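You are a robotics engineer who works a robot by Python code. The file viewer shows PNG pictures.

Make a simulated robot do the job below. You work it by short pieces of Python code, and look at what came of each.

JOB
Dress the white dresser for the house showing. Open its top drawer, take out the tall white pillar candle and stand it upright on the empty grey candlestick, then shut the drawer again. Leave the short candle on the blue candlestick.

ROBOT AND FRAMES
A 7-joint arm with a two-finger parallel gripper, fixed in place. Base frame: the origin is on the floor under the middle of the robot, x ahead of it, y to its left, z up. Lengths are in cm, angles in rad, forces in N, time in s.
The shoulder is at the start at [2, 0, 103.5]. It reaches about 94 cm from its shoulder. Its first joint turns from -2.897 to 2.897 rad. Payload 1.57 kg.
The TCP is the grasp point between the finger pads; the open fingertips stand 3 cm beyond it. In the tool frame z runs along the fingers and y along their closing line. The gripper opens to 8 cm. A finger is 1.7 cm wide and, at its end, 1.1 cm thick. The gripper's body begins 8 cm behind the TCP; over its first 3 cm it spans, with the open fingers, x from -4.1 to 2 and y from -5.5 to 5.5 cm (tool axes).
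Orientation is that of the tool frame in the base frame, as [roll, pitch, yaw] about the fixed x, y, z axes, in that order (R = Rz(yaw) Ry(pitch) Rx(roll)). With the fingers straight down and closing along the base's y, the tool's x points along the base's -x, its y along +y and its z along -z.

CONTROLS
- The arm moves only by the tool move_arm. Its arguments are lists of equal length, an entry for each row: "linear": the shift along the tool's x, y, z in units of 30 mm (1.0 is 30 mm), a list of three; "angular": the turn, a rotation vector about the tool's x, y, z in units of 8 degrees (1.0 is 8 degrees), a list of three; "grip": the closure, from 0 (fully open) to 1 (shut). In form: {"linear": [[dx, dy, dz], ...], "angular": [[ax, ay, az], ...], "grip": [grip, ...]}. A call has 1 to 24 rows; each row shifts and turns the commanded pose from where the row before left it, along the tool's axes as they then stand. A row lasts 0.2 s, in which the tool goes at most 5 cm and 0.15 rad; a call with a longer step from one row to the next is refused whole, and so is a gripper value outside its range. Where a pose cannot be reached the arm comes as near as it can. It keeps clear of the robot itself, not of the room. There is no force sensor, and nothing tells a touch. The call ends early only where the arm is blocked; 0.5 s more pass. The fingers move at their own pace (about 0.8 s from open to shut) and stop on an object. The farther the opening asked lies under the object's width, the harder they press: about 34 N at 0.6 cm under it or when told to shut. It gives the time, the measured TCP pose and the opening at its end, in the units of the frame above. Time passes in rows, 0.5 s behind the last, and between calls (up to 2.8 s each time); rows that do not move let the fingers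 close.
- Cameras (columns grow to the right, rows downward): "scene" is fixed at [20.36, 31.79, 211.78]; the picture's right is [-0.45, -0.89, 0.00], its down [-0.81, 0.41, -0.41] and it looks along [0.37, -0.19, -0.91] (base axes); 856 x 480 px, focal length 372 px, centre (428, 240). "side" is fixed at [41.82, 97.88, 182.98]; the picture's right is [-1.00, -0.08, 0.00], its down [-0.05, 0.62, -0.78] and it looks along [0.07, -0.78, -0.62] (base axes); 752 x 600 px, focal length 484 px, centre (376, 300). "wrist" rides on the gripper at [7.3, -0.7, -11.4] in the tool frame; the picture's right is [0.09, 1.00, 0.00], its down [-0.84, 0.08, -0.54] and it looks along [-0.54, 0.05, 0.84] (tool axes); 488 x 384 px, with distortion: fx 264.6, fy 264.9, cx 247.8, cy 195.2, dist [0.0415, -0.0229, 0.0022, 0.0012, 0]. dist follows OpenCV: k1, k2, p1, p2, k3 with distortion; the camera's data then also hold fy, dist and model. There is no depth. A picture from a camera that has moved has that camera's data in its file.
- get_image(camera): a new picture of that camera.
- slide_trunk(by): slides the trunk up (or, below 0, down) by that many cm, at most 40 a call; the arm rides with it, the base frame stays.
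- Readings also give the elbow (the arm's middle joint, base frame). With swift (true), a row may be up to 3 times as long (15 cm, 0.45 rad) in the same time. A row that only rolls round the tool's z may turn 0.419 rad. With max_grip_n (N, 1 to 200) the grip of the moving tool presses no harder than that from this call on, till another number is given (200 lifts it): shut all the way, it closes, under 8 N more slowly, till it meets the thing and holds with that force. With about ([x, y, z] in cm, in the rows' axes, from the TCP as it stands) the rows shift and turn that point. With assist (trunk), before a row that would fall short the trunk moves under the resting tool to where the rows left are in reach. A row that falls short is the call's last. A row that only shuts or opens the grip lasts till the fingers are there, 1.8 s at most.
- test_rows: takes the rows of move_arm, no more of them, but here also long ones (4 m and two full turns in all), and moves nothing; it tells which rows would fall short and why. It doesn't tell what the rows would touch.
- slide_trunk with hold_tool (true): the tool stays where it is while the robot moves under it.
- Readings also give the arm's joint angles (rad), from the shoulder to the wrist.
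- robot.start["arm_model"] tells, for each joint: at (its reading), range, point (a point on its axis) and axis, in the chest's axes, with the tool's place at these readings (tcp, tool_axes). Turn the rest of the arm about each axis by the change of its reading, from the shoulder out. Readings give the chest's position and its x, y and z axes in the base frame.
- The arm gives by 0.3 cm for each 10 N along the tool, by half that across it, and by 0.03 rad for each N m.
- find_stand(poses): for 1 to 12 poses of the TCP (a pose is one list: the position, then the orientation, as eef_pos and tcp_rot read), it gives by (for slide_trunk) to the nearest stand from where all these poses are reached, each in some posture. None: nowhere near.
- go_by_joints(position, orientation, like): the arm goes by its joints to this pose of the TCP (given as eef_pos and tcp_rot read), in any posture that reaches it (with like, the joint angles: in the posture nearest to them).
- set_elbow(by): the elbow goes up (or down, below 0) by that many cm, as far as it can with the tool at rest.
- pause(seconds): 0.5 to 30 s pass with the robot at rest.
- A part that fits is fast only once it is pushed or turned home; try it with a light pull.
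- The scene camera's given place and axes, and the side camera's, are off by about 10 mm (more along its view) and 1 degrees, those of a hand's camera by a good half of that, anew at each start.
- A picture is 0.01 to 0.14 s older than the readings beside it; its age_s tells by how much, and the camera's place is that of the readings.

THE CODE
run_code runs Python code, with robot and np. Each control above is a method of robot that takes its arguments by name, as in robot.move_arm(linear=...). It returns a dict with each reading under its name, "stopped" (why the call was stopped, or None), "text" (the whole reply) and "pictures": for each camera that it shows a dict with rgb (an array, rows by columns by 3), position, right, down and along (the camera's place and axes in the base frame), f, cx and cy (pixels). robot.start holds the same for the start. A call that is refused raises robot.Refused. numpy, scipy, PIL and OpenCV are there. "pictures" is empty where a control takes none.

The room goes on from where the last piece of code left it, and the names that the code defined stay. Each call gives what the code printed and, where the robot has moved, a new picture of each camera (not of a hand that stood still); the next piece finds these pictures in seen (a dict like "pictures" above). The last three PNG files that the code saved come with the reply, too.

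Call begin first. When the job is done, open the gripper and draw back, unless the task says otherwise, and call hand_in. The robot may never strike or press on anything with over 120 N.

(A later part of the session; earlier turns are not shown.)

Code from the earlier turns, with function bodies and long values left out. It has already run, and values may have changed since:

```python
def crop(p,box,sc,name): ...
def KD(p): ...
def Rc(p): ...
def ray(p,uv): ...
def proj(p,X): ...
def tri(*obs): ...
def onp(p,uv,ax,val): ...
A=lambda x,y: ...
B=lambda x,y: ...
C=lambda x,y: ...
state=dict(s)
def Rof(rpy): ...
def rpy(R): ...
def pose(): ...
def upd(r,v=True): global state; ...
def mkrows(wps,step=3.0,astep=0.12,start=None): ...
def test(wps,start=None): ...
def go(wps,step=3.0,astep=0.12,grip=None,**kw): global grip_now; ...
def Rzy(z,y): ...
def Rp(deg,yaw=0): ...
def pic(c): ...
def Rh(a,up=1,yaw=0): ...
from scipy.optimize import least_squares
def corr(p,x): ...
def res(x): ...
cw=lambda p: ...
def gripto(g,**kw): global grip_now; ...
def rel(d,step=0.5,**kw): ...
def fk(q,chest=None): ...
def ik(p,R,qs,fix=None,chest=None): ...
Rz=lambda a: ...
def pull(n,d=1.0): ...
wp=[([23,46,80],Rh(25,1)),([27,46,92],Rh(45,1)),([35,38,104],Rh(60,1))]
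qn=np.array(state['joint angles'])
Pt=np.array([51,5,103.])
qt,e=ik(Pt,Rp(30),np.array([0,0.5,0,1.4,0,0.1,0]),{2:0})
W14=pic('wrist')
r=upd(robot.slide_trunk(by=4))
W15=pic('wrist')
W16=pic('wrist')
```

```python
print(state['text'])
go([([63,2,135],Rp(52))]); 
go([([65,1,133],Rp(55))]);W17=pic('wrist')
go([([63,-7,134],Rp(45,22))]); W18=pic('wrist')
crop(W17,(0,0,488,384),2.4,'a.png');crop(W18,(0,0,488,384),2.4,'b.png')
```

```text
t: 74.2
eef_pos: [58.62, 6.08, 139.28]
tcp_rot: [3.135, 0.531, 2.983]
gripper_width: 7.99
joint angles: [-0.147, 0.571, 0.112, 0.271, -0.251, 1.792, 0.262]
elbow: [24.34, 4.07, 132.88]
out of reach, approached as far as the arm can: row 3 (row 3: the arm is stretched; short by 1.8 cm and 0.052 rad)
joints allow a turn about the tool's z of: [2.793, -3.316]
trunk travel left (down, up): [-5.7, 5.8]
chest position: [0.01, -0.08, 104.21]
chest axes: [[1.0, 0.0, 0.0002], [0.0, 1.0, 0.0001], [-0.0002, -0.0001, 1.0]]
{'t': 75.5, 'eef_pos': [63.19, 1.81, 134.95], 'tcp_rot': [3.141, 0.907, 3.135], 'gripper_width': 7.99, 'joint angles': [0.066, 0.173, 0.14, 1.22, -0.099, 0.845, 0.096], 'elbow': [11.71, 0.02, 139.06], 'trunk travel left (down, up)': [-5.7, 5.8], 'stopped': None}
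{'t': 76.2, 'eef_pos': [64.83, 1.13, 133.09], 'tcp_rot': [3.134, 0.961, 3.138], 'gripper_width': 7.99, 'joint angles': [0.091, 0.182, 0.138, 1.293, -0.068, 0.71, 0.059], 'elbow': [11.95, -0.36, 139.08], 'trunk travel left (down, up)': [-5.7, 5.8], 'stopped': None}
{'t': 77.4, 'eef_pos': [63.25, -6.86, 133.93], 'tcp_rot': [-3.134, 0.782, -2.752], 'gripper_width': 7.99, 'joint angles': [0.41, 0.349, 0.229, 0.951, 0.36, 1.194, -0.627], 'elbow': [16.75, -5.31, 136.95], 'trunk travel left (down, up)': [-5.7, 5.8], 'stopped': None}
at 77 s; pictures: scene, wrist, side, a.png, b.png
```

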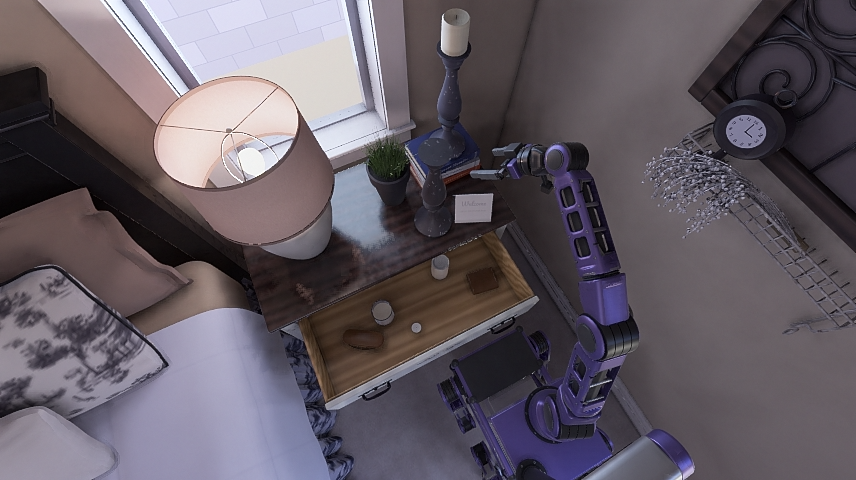

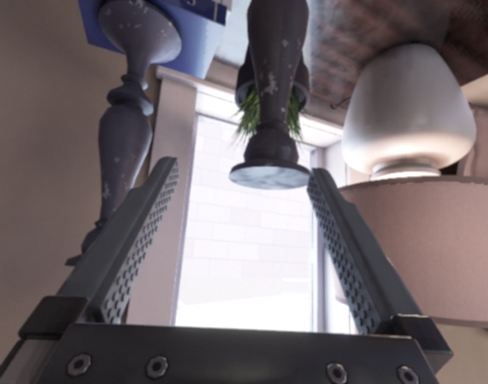

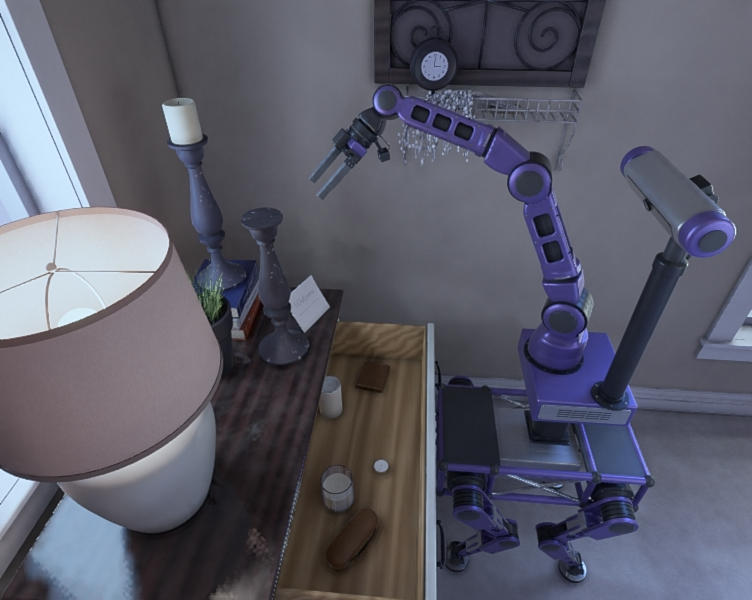

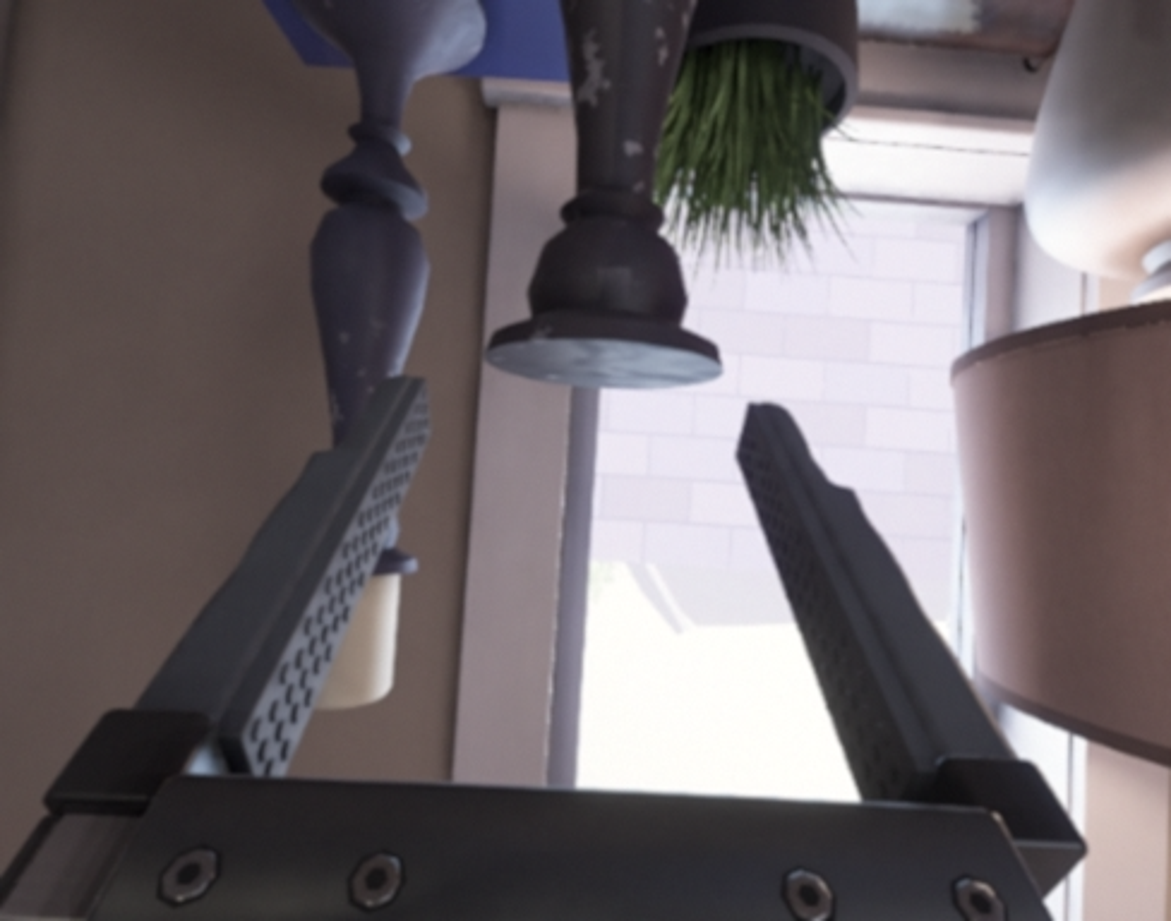

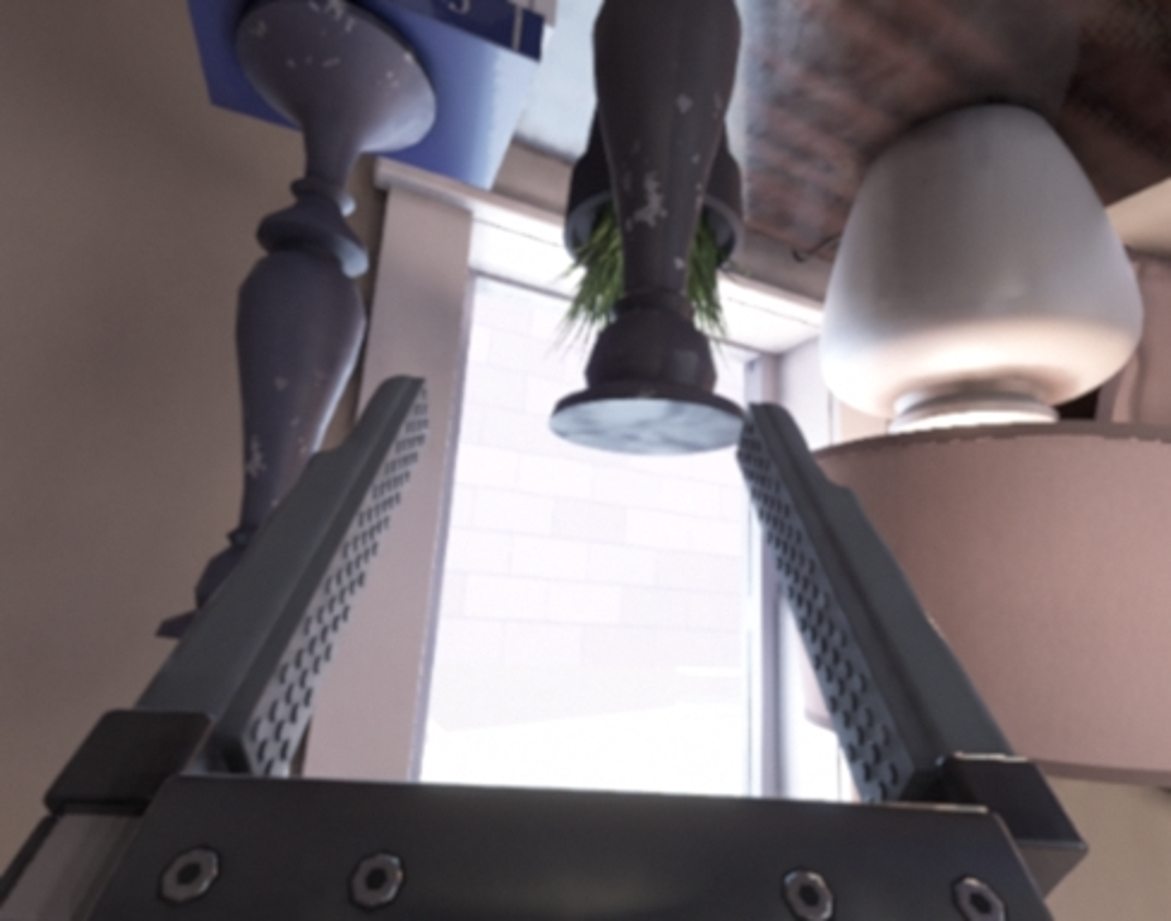

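```python
def circ(c,r,n=360):
    t=np.linspace(0,2*np.pi,n);return np.c_[c[0]+r*np.cos(t),c[1]+r*np.sin(t),np.full(n,c[2])]
def fitcirc(obs,x0):
    def f(x):
        o=[]
        for p,pts in obs:
            P=proj(cw(p),circ(x[:3],x[3],1500))
            for uv in pts:
                o.append(np.min(np.linalg.norm(P-np.array(C(*uv)),axis=1)))
        return np.array(o)
    r=least_squares(f,x0,diff_step=1e-4);return r.x,r.fun
obs=[(W15,[(506,447),(681,453),(595,413),(595,486),(540,420),(650,478),(535,474),(655,424)]),
(W16,[(464,430),(635,440),(550,392),(550,477),(495,400),(605,467),(495,464),(605,405)]),
(W17,[(486,357),(722,371),(600,338),(600,388),(530,341),(680,384),(530,378),(680,349)]),
(W18,[(551,423),(650,398),(650,454),(590,402),(590,447),(715,407),(715,449)])]
plate,e=fitcirc(obs,np.array([76.5,1,127.8,4.6]));print(plate,e)
go([([56,2,128],Rp(45)),([54,4,100],Rp(40)),([54,4,86],Rp(35))]); W19=pic('wrist')
crop(W19,(0,0,488,384),2.4,'a.png')
```

```text
[ 76.28   1.91 128.33   4.77] [0.65 0.65 0.1  0.62 1.2  0.21 0.47 1.28 1.09 0.64 0.12 0.23 1.13 0.95 0.03 0.7  1.94 1.32 0.51 0.9  0.32 0.97 1.13 0.22 0.7  0.3  0.09 0.34 0.4
 0.75 0.5 ]
{'t': 83.5, 'eef_pos': [54.03, 4.14, 85.92], 'tcp_rot': [3.134, 0.617, 3.139], 'gripper_width': 7.99, 'joint angles': [0.452, 0.604, 0.648, 2.176, -2.072, 0.386, 1.981], 'elbow': [23.36, -8.0, 131.85], 'trunk travel left (down, up)': [-5.7, 5.8], 'stopped': None}
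at 83 s; pictures: scene, wrist, side, a.png
```

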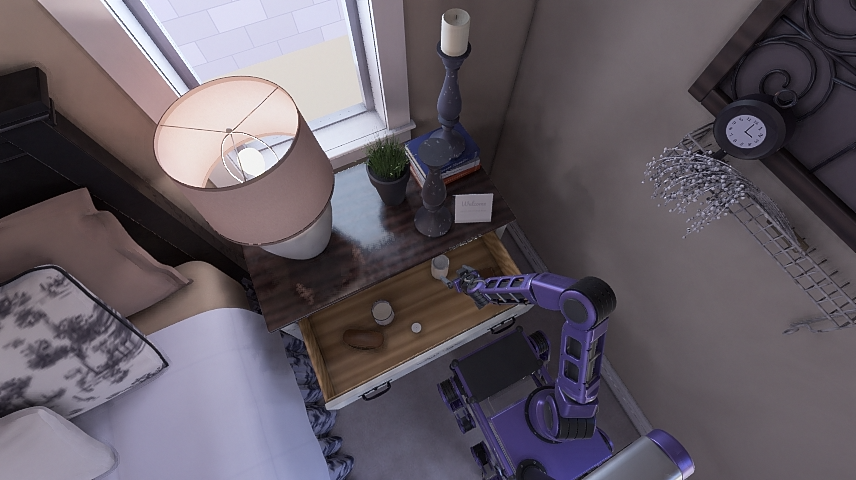

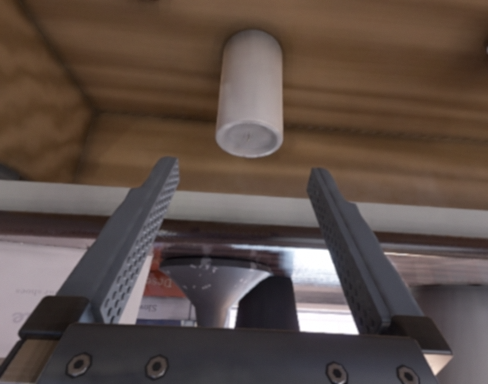

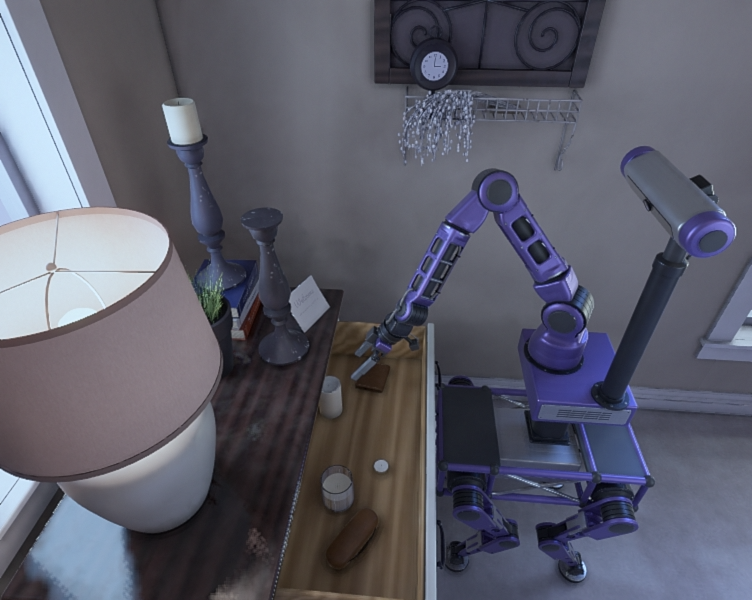

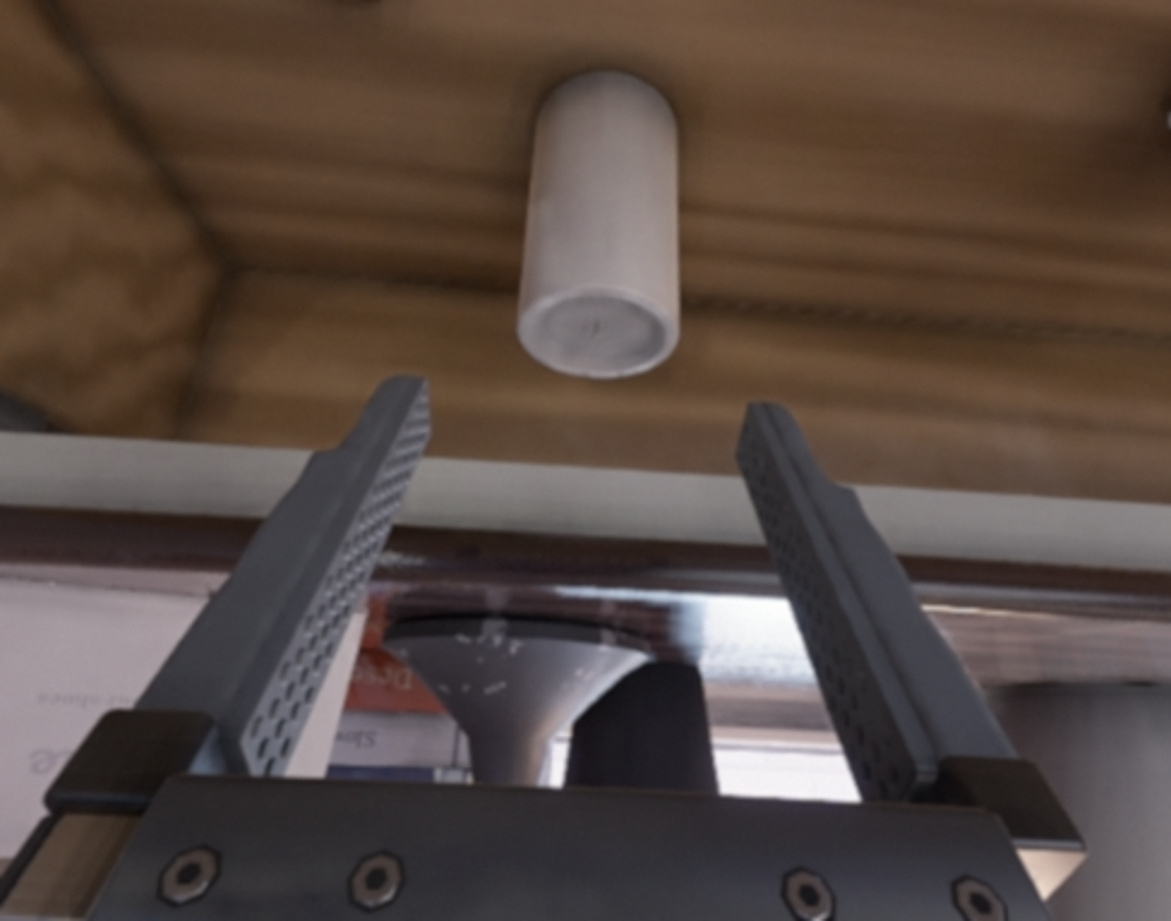

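```python
obs=[(W14,[(534,155),(649,162),(592,209),(592,109),(552,195),(630,197)]),
(W19,[(517,327),(680,336),(598,379),(598,287),(545,366),(655,368)])]
ct,e=fitcirc(obs,np.array([63.5,4,75,3.2]));print(ct,e)
o,d=ray(cw(W19),C(607,70));t=(ct[0]-ct[3]-o[0])/d[0];print('bottom front',o+t*d)
print('rail',tri((cw(W14),C(600,250)),(cw(W19),C(590,468))))
print('top edge low',tri((cw(W14),C(600,277)),(cw(W19),C(585,535))))
Rq=Rp(60);G=np.array([ct[0],ct[1],71.5])
test([(G-11*Rq[:,2],Rq),(G,Rq),(G+[0,0,2],Rq),(G+[-3,0,3],Rq),(G+[-6,0,6],Rq),(G+[-6,0,30],Rq),([58,2,138],Rq),([76.3,1.9,138],Rq),([76.3,1.9,135],Rq)])
```

```text
[63.95  4.8  75.79  3.47] [0.11 0.24 0.52 0.89 0.06 0.52 0.37 0.66 0.07 0.28 0.17 0.17]
bottom front [60.48  4.36 63.99]
rail (array([65.42,  5.28, 81.25]), [array([-3. , -0.2]), array([4.1, 0.2])])
top edge low (array([64.1 ,  5.22, 84.58]), [array([-3.8, -0.2]), array([5.3, 0.3])])
would fall short: row 1, 2, 3, 4, 5 (row 1: joint 5 at its end (1 is at the shoulder); short by 1.4 cm and 0.07 rad; another posture of the arm reaches the last pose; with assist the robot looks for a place from which the rows are in reach)
at 83 s; pictures: scene, wrist, side
```

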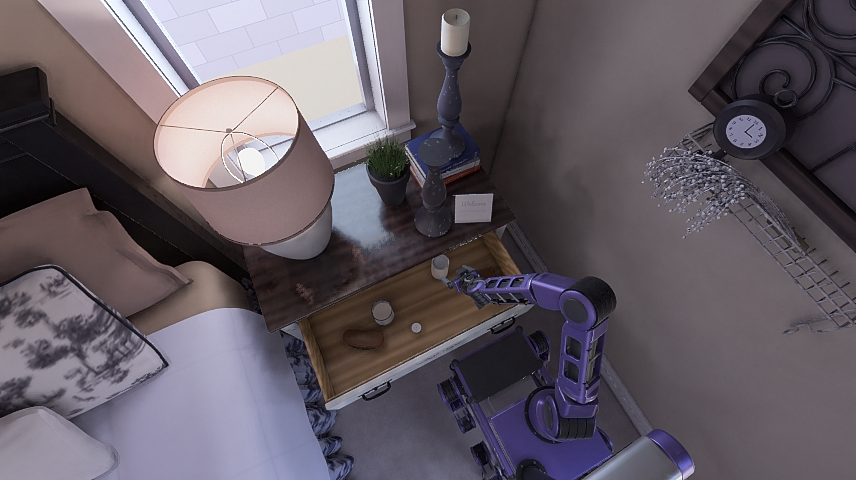

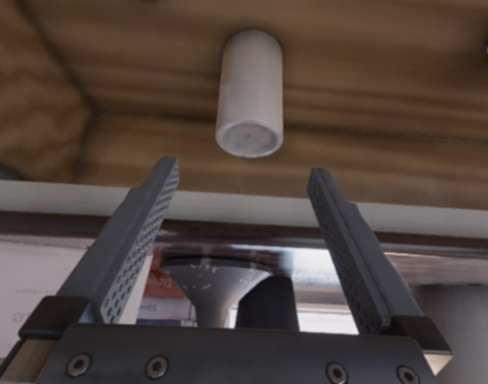

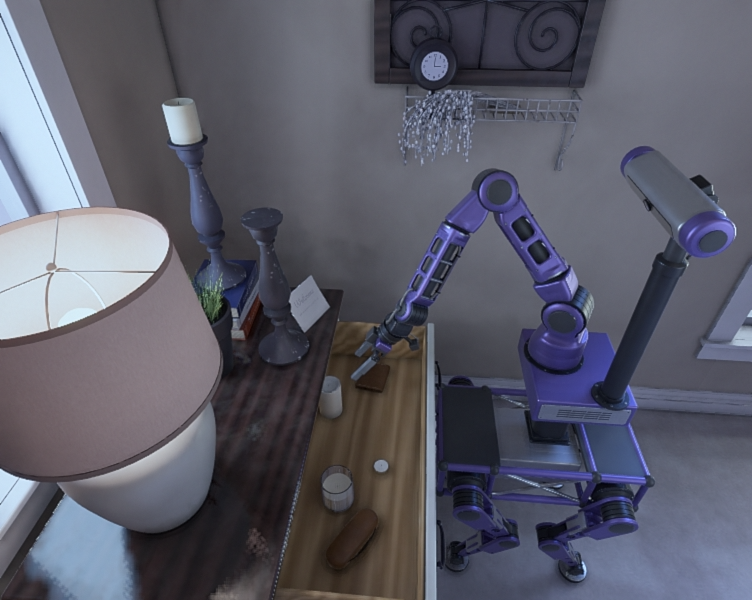

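```python
go([([52,4,96],Rp(38))])
qn=np.array(state['joint angles'])
Pt=np.array([53,4.5,94.]);qt,e=ik(Pt,Rp(58),np.array([0,0.5,0,2.2,0,-0.5,0]),{2:0});print(qt,e)
for t in np.linspace(0,1,9):
    a,b,c=fk(qn+(qt-qn)*t);print(a,c[3],c[5])
```

```text
{'t': 84.8, 'eef_pos': [52.21, 4.01, 96.07], 'tcp_rot': [-3.139, 0.658, -3.139], 'gripper_width': 7.99, 'joint angles': [0.442, 0.267, 0.607, 2.224, -1.419, 0.213, 1.438], 'elbow': [13.84, -3.27, 138.21], 'trunk travel left (down, up)': [-5.7, 5.8], 'stopped': None}
[-0.14  0.35  0.    2.4   0.2  -0.63 -0.09] 2.9614034180689457e-07
[52.12  3.9  96.14] [ 14.01  -3.45 138.24] [ 38.41   3.92 113.98]
[50.77  6.19 94.35] [ 14.6   -2.95 138.08] [ 37.99   4.04 112.75]
[50.    8.21 93.28] [ 15.15  -2.39 137.91] [ 37.53   4.16 111.56]
[49.84  9.72 92.78] [ 15.66  -1.77 137.74] [ 37.02   4.26 110.44]
[50.22 10.49 92.67] [ 16.13  -1.08 137.58] [ 36.47   4.35 109.38]
[50.96 10.4  92.82] [ 16.55  -0.35 137.41] [ 35.87   4.42 108.4 ]
[51.86  9.34 93.11] [ 16.91   0.45 137.25] [ 35.25   4.47 107.49]
[52.63  7.35 93.51] [ 17.21   1.29 137.09] [ 34.6    4.5  106.66]
[53.   4.5 94. ] [ 17.45   2.17 136.93] [ 33.92   4.5  105.92]
at 85 s; pictures: scene, wrist, side
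```

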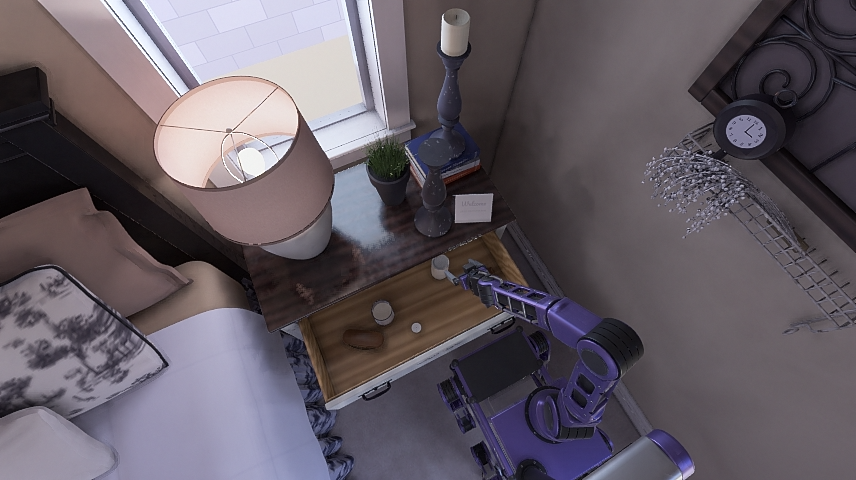

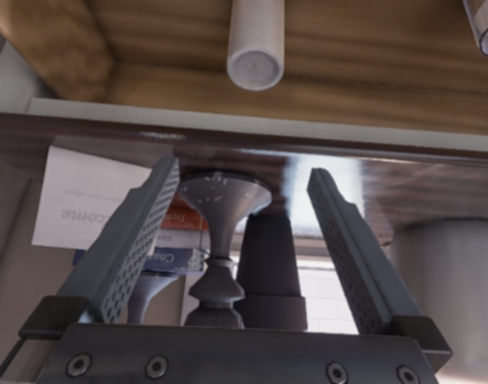

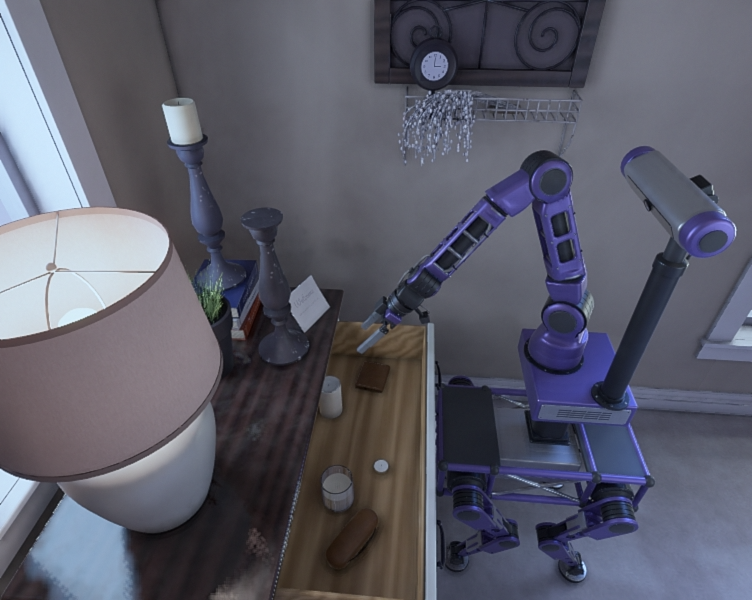

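```python
W20=pic('wrist')
r=upd(robot.go_by_joints(position=Pt.tolist(),orientation=rpy(Rp(58)),like=qt.tolist()));print(r['text'])
test([(G-11*Rq[:,2],Rq),(G,Rq),(G+[0,0,2],Rq),(G+[-3,0,3],Rq),(G+[-6,0,6],Rq),(G+[-6,0,30],Rq),([58,2,138],Rq),([76.3,1.9,138],Rq),([76.3,1.9,135],Rq)])
```

```text
{'t': 87.5, 'eef_pos': [52.92, 4.49, 93.99], 'tcp_rot': [-3.134, 1.012, -3.134], 'gripper_width': 7.99, 'joint angles': [-0.154, 0.34, -0.014, 2.407, 0.204, -0.621, -0.091], 'elbow': [17.09, 2.46, 136.82], 'trunk travel left (down, up)': [-5.7, 5.8], 'stopped': None}
t: 87.5
eef_pos: [52.92, 4.49, 93.99]
tcp_rot: [-3.134, 1.012, -3.134]
gripper_width: 7.99
joint angles: [-0.154, 0.34, -0.014, 2.407, 0.204, -0.621, -0.091]
elbow: [17.09, 2.46, 136.82]
trunk travel left (down, up): [-5.7, 5.8]
chest position: [-0.02, 0.12, 104.12]
chest axes: [[1.0, 0.0, -0.0001], [0.0, 1.0, -0.0001], [0.0001, 0.0001, 1.0]]
would fall short: row 10, 11, 12 (row 10: the arm would meet the robot's body; short by 9.0 cm and 0.0 rad; another posture of the arm reaches the last pose; with assist the robot looks for a place from which the rows are in reach)
at 88 s; pictures: scene, wrist, side
```

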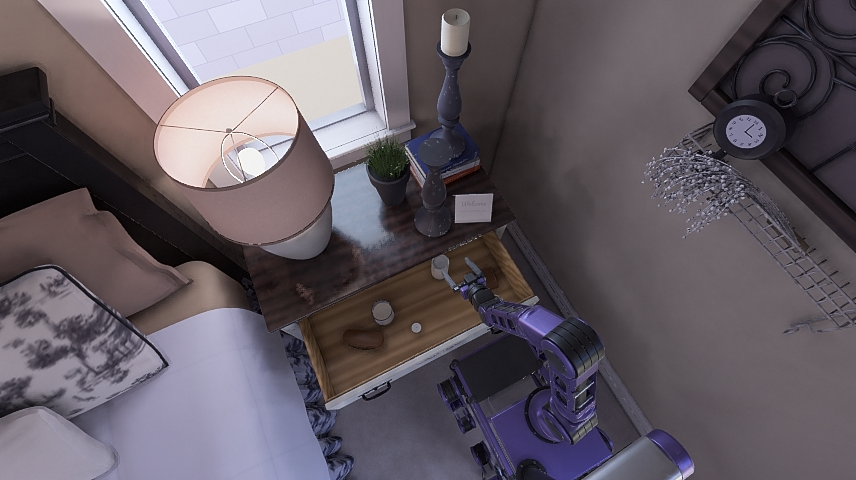

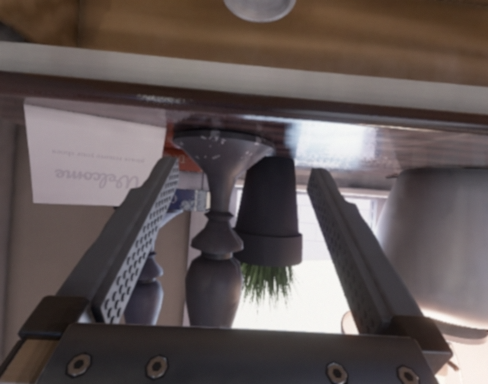

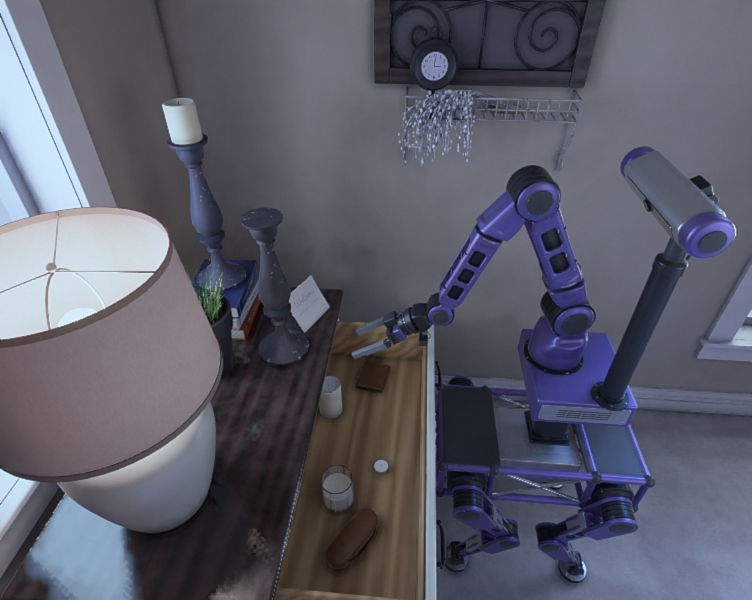

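```python
go([([55,4.8,84],Rq),(G-10*Rq[:,2],Rq)],step=1.5)
W21=pic('wrist');crop(W21,(0,0,488,384),2.4,'a.png');crop(pic('side'),(280,280,480,460),5,'b.png')
```

```text
{'t': 90.7, 'eef_pos': [55.45, 4.79, 76.7], 'tcp_rot': [3.127, 1.048, 3.131], 'gripper_width': 7.99, 'joint angles': [-0.133, 0.925, 0.007, 2.224, 0.136, -1.054, 0.002], 'elbow': [32.57, 3.75, 123.03], 'trunk travel left (down, up)': [-5.7, 5.8], 'stopped': None}
at 91 s; pictures: scene, wrist, side, a.png, b.png
```

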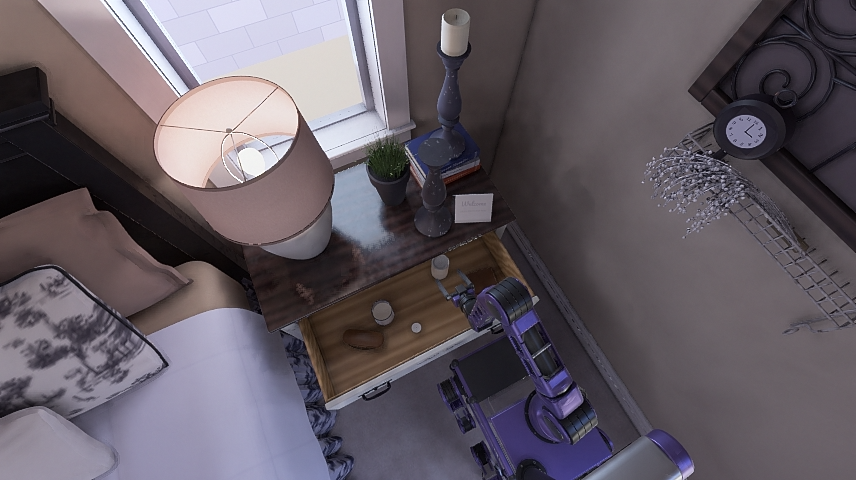

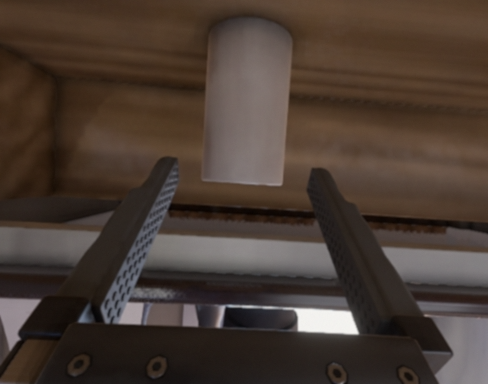

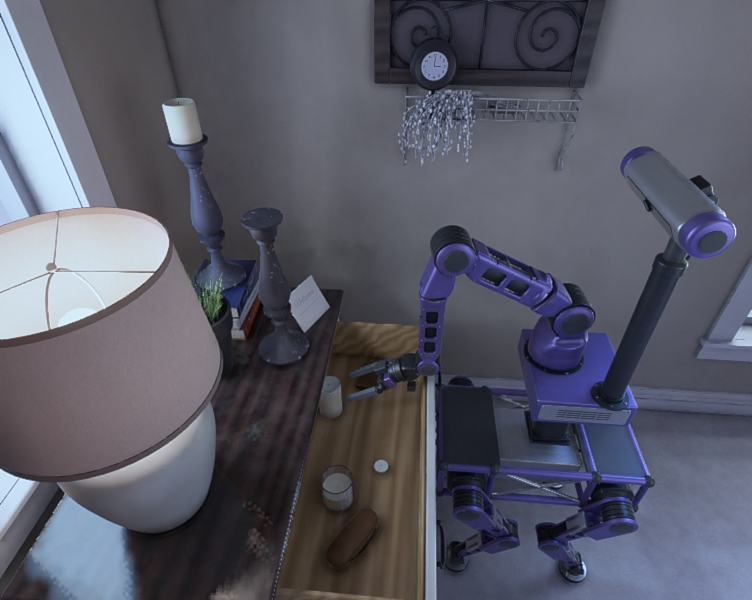

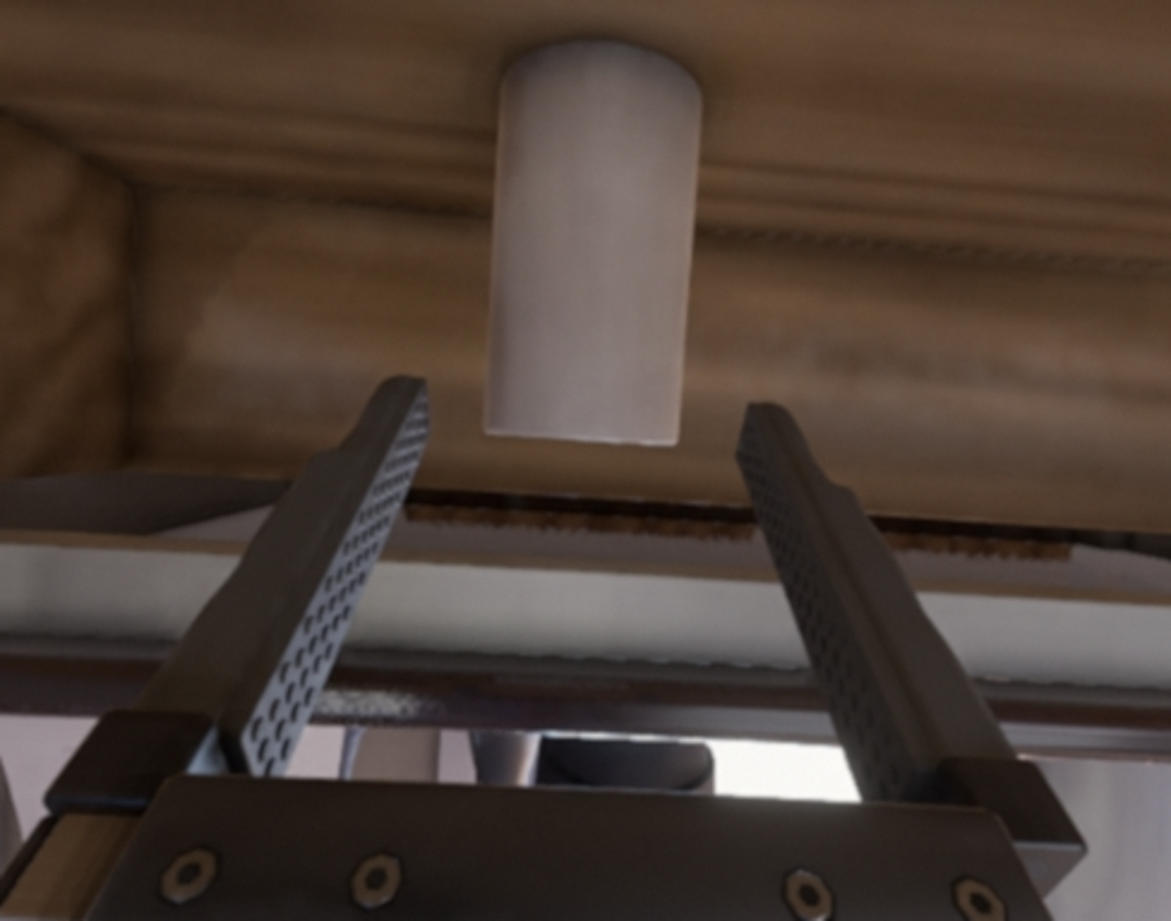

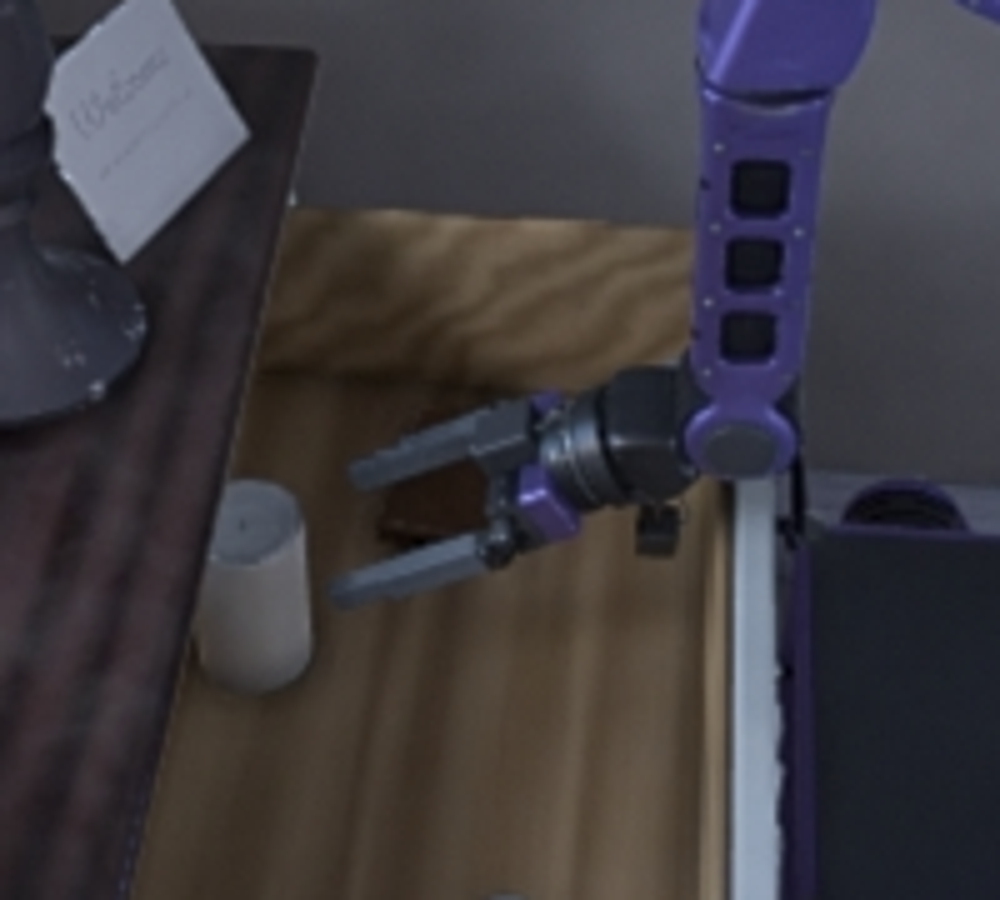

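```python
def silh(p,x,uv):
    o,d=ray(cw(p),C(*uv));n=np.array([-d[1],d[0]]);n/=np.linalg.norm(n)
    dist=np.linalg.norm(x[:2]-o[:2]);return (abs((x[:2]-o[:2])@n)-x[3])*265/dist
def f(x):
    o=[]
    for p,pts in [(W14,[(534,155),(649,162),(592,209),(592,109),(552,195),(630,197)]),(W19,[(517,327),(680,336),(598,379),(598,287),(545,366),(655,368)]),(W21,[(580,441),(500,436),(660,445)])]:
        P=proj(cw(p),circ(x[:3],x[3],1500))
        o+=[np.min(np.linalg.norm(P-np.array(C(*uv)),axis=1)) for uv in pts]
    for p,pts in [(W19,[(607,70),(560,86),(655,88)]),(W21,[(600,39),(530,53),(675,62)])]:
        P=proj(cw(p),circ([x[0],x[1],x[4]],x[3],1500))
        o+=[np.min(np.linalg.norm(P-np.array(C(*uv)),axis=1)) for uv in pts]
    for p,pts in [(W21,[(500,100),(492,260),(485,420),(702,110),(691,270),(679,430)]),(W19,[(533,140),(523,260),(678,140),(680,260)])]:
        o+=[silh(p,x,uv) for uv in pts]
    return np.array(o)
rr=least_squares(f,np.r_[ct,64.],diff_step=1e-4);print(rr.x,rr.fun);cand=rr.x
G=np.array([cand[0],cand[1],71.7])
go([(G-6.5*Rq[:,2],Rq)],step=0.8)
W22=pic('wrist');crop(W22,(0,0,488,384),2.4,'a.png')
```

```text
[63.85  4.81 75.88  3.49 64.12] [ 0.23  0.52  0.52  1.29  0.06  0.62  0.2   0.21  0.31  0.31  0.15  0.28  0.07  0.65  0.21  0.03  0.26  0.92  0.61  0.53  0.06  0.16 -0.67 -2.02
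 -0.26  0.86  1.47  2.45  0.83 -0.92  0.25]
{'t': 92.2, 'eef_pos': [58.21, 4.82, 74.76], 'tcp_rot': [-3.139, 1.044, -3.139], 'gripper_width': 7.99, 'joint angles': [-0.131, 0.99, 0.0, 2.112, 0.134, -1.004, -0.009], 'elbow': [34.07, 4.05, 120.82], 'trunk travel left (down, up)': [-5.7, 5.8], 'stopped': None}
at 92 s; pictures: scene, wrist, side, a.png
```

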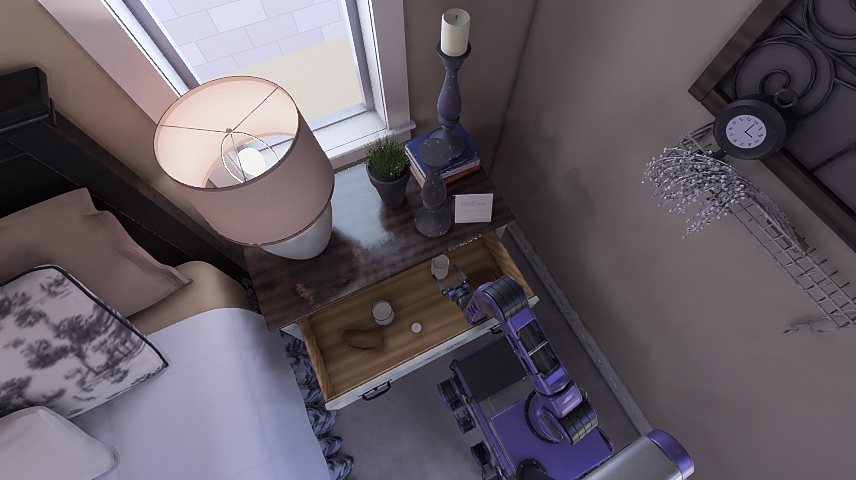

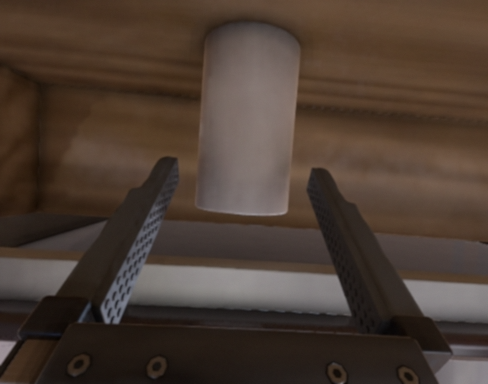

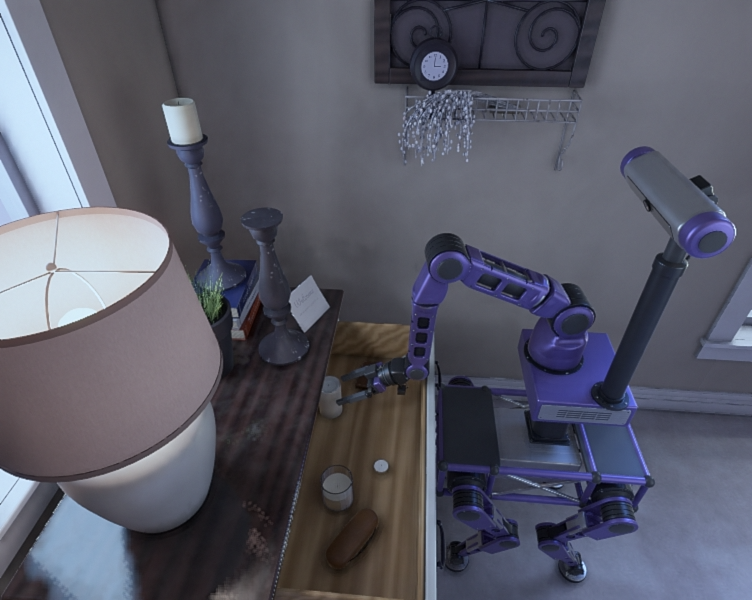

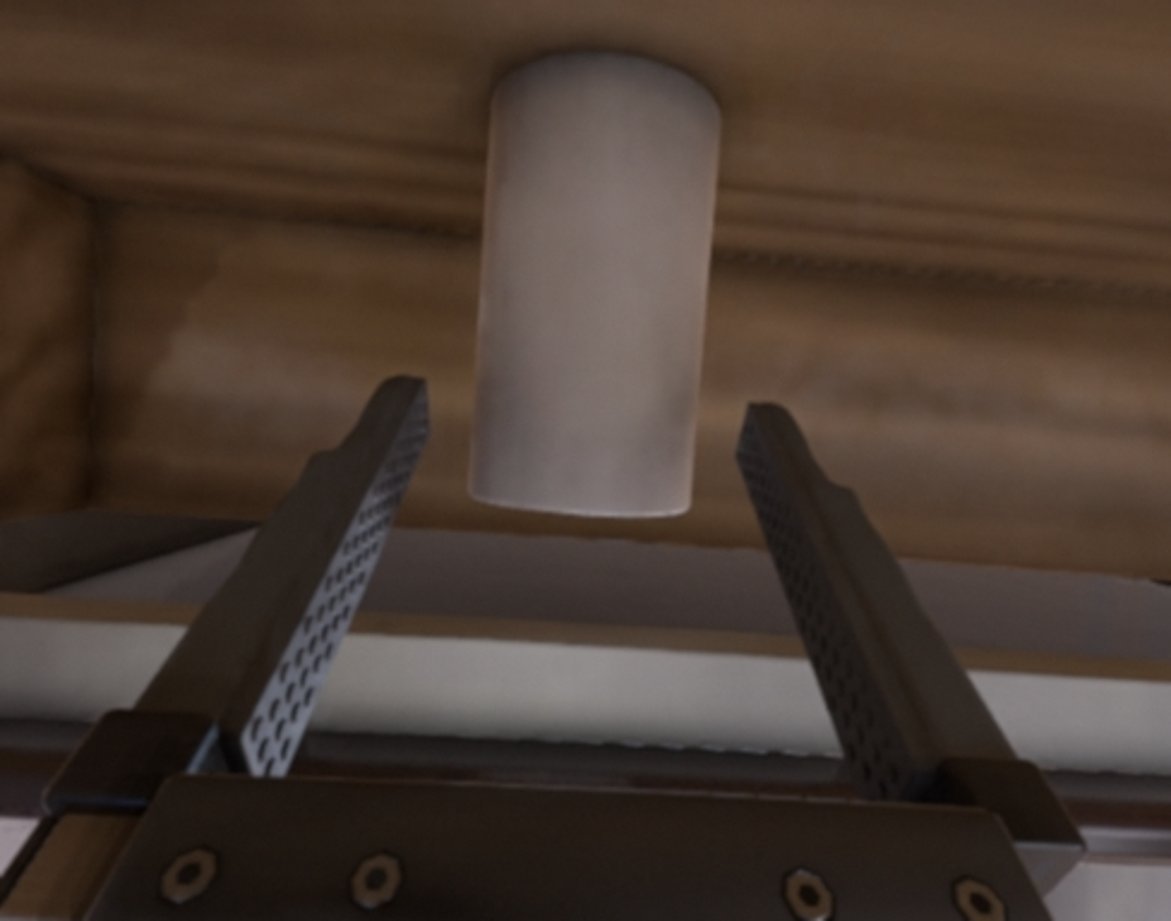

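```python
go([(G-3*Rq[:,2],Rq)],step=0.7)
Wa=pic('wrist');crop(Wa,(0,0,488,384),2.4,'a.png')
go([(G,Rq)],step=0.6)
W23=pic('wrist');crop(W23,(0,0,488,384),2.4,'b.png');crop(pic('side'),(280,300,440,460),6,'c.png')
```

```text
{'t': 93.5, 'eef_pos': [61.13, 4.95, 73.1], 'tcp_rot': [-3.131, 1.051, -3.131], 'gripper_width': 7.99, 'joint angles': [-0.129, 1.052, -0.005, 1.997, 0.134, -0.958, -0.016], 'elbow': [34.99, 4.04, 118.54], 'trunk travel left (down, up)': [-5.7, 5.8], 'stopped': None}
{'t': 95.2, 'eef_pos': [64.06, 4.71, 71.83], 'tcp_rot': [-3.139, 1.046, 3.136], 'gripper_width': 7.99, 'joint angles': [-0.122, 1.103, -0.007, 1.881, 0.138, -0.888, -0.019], 'elbow': [35.8, 3.97, 117.01], 'trunk travel left (down, up)': [-5.7, 5.8], 'stopped': None}
at 95 s; pictures: scene, wrist, side, a.png, b.png, c.png
```

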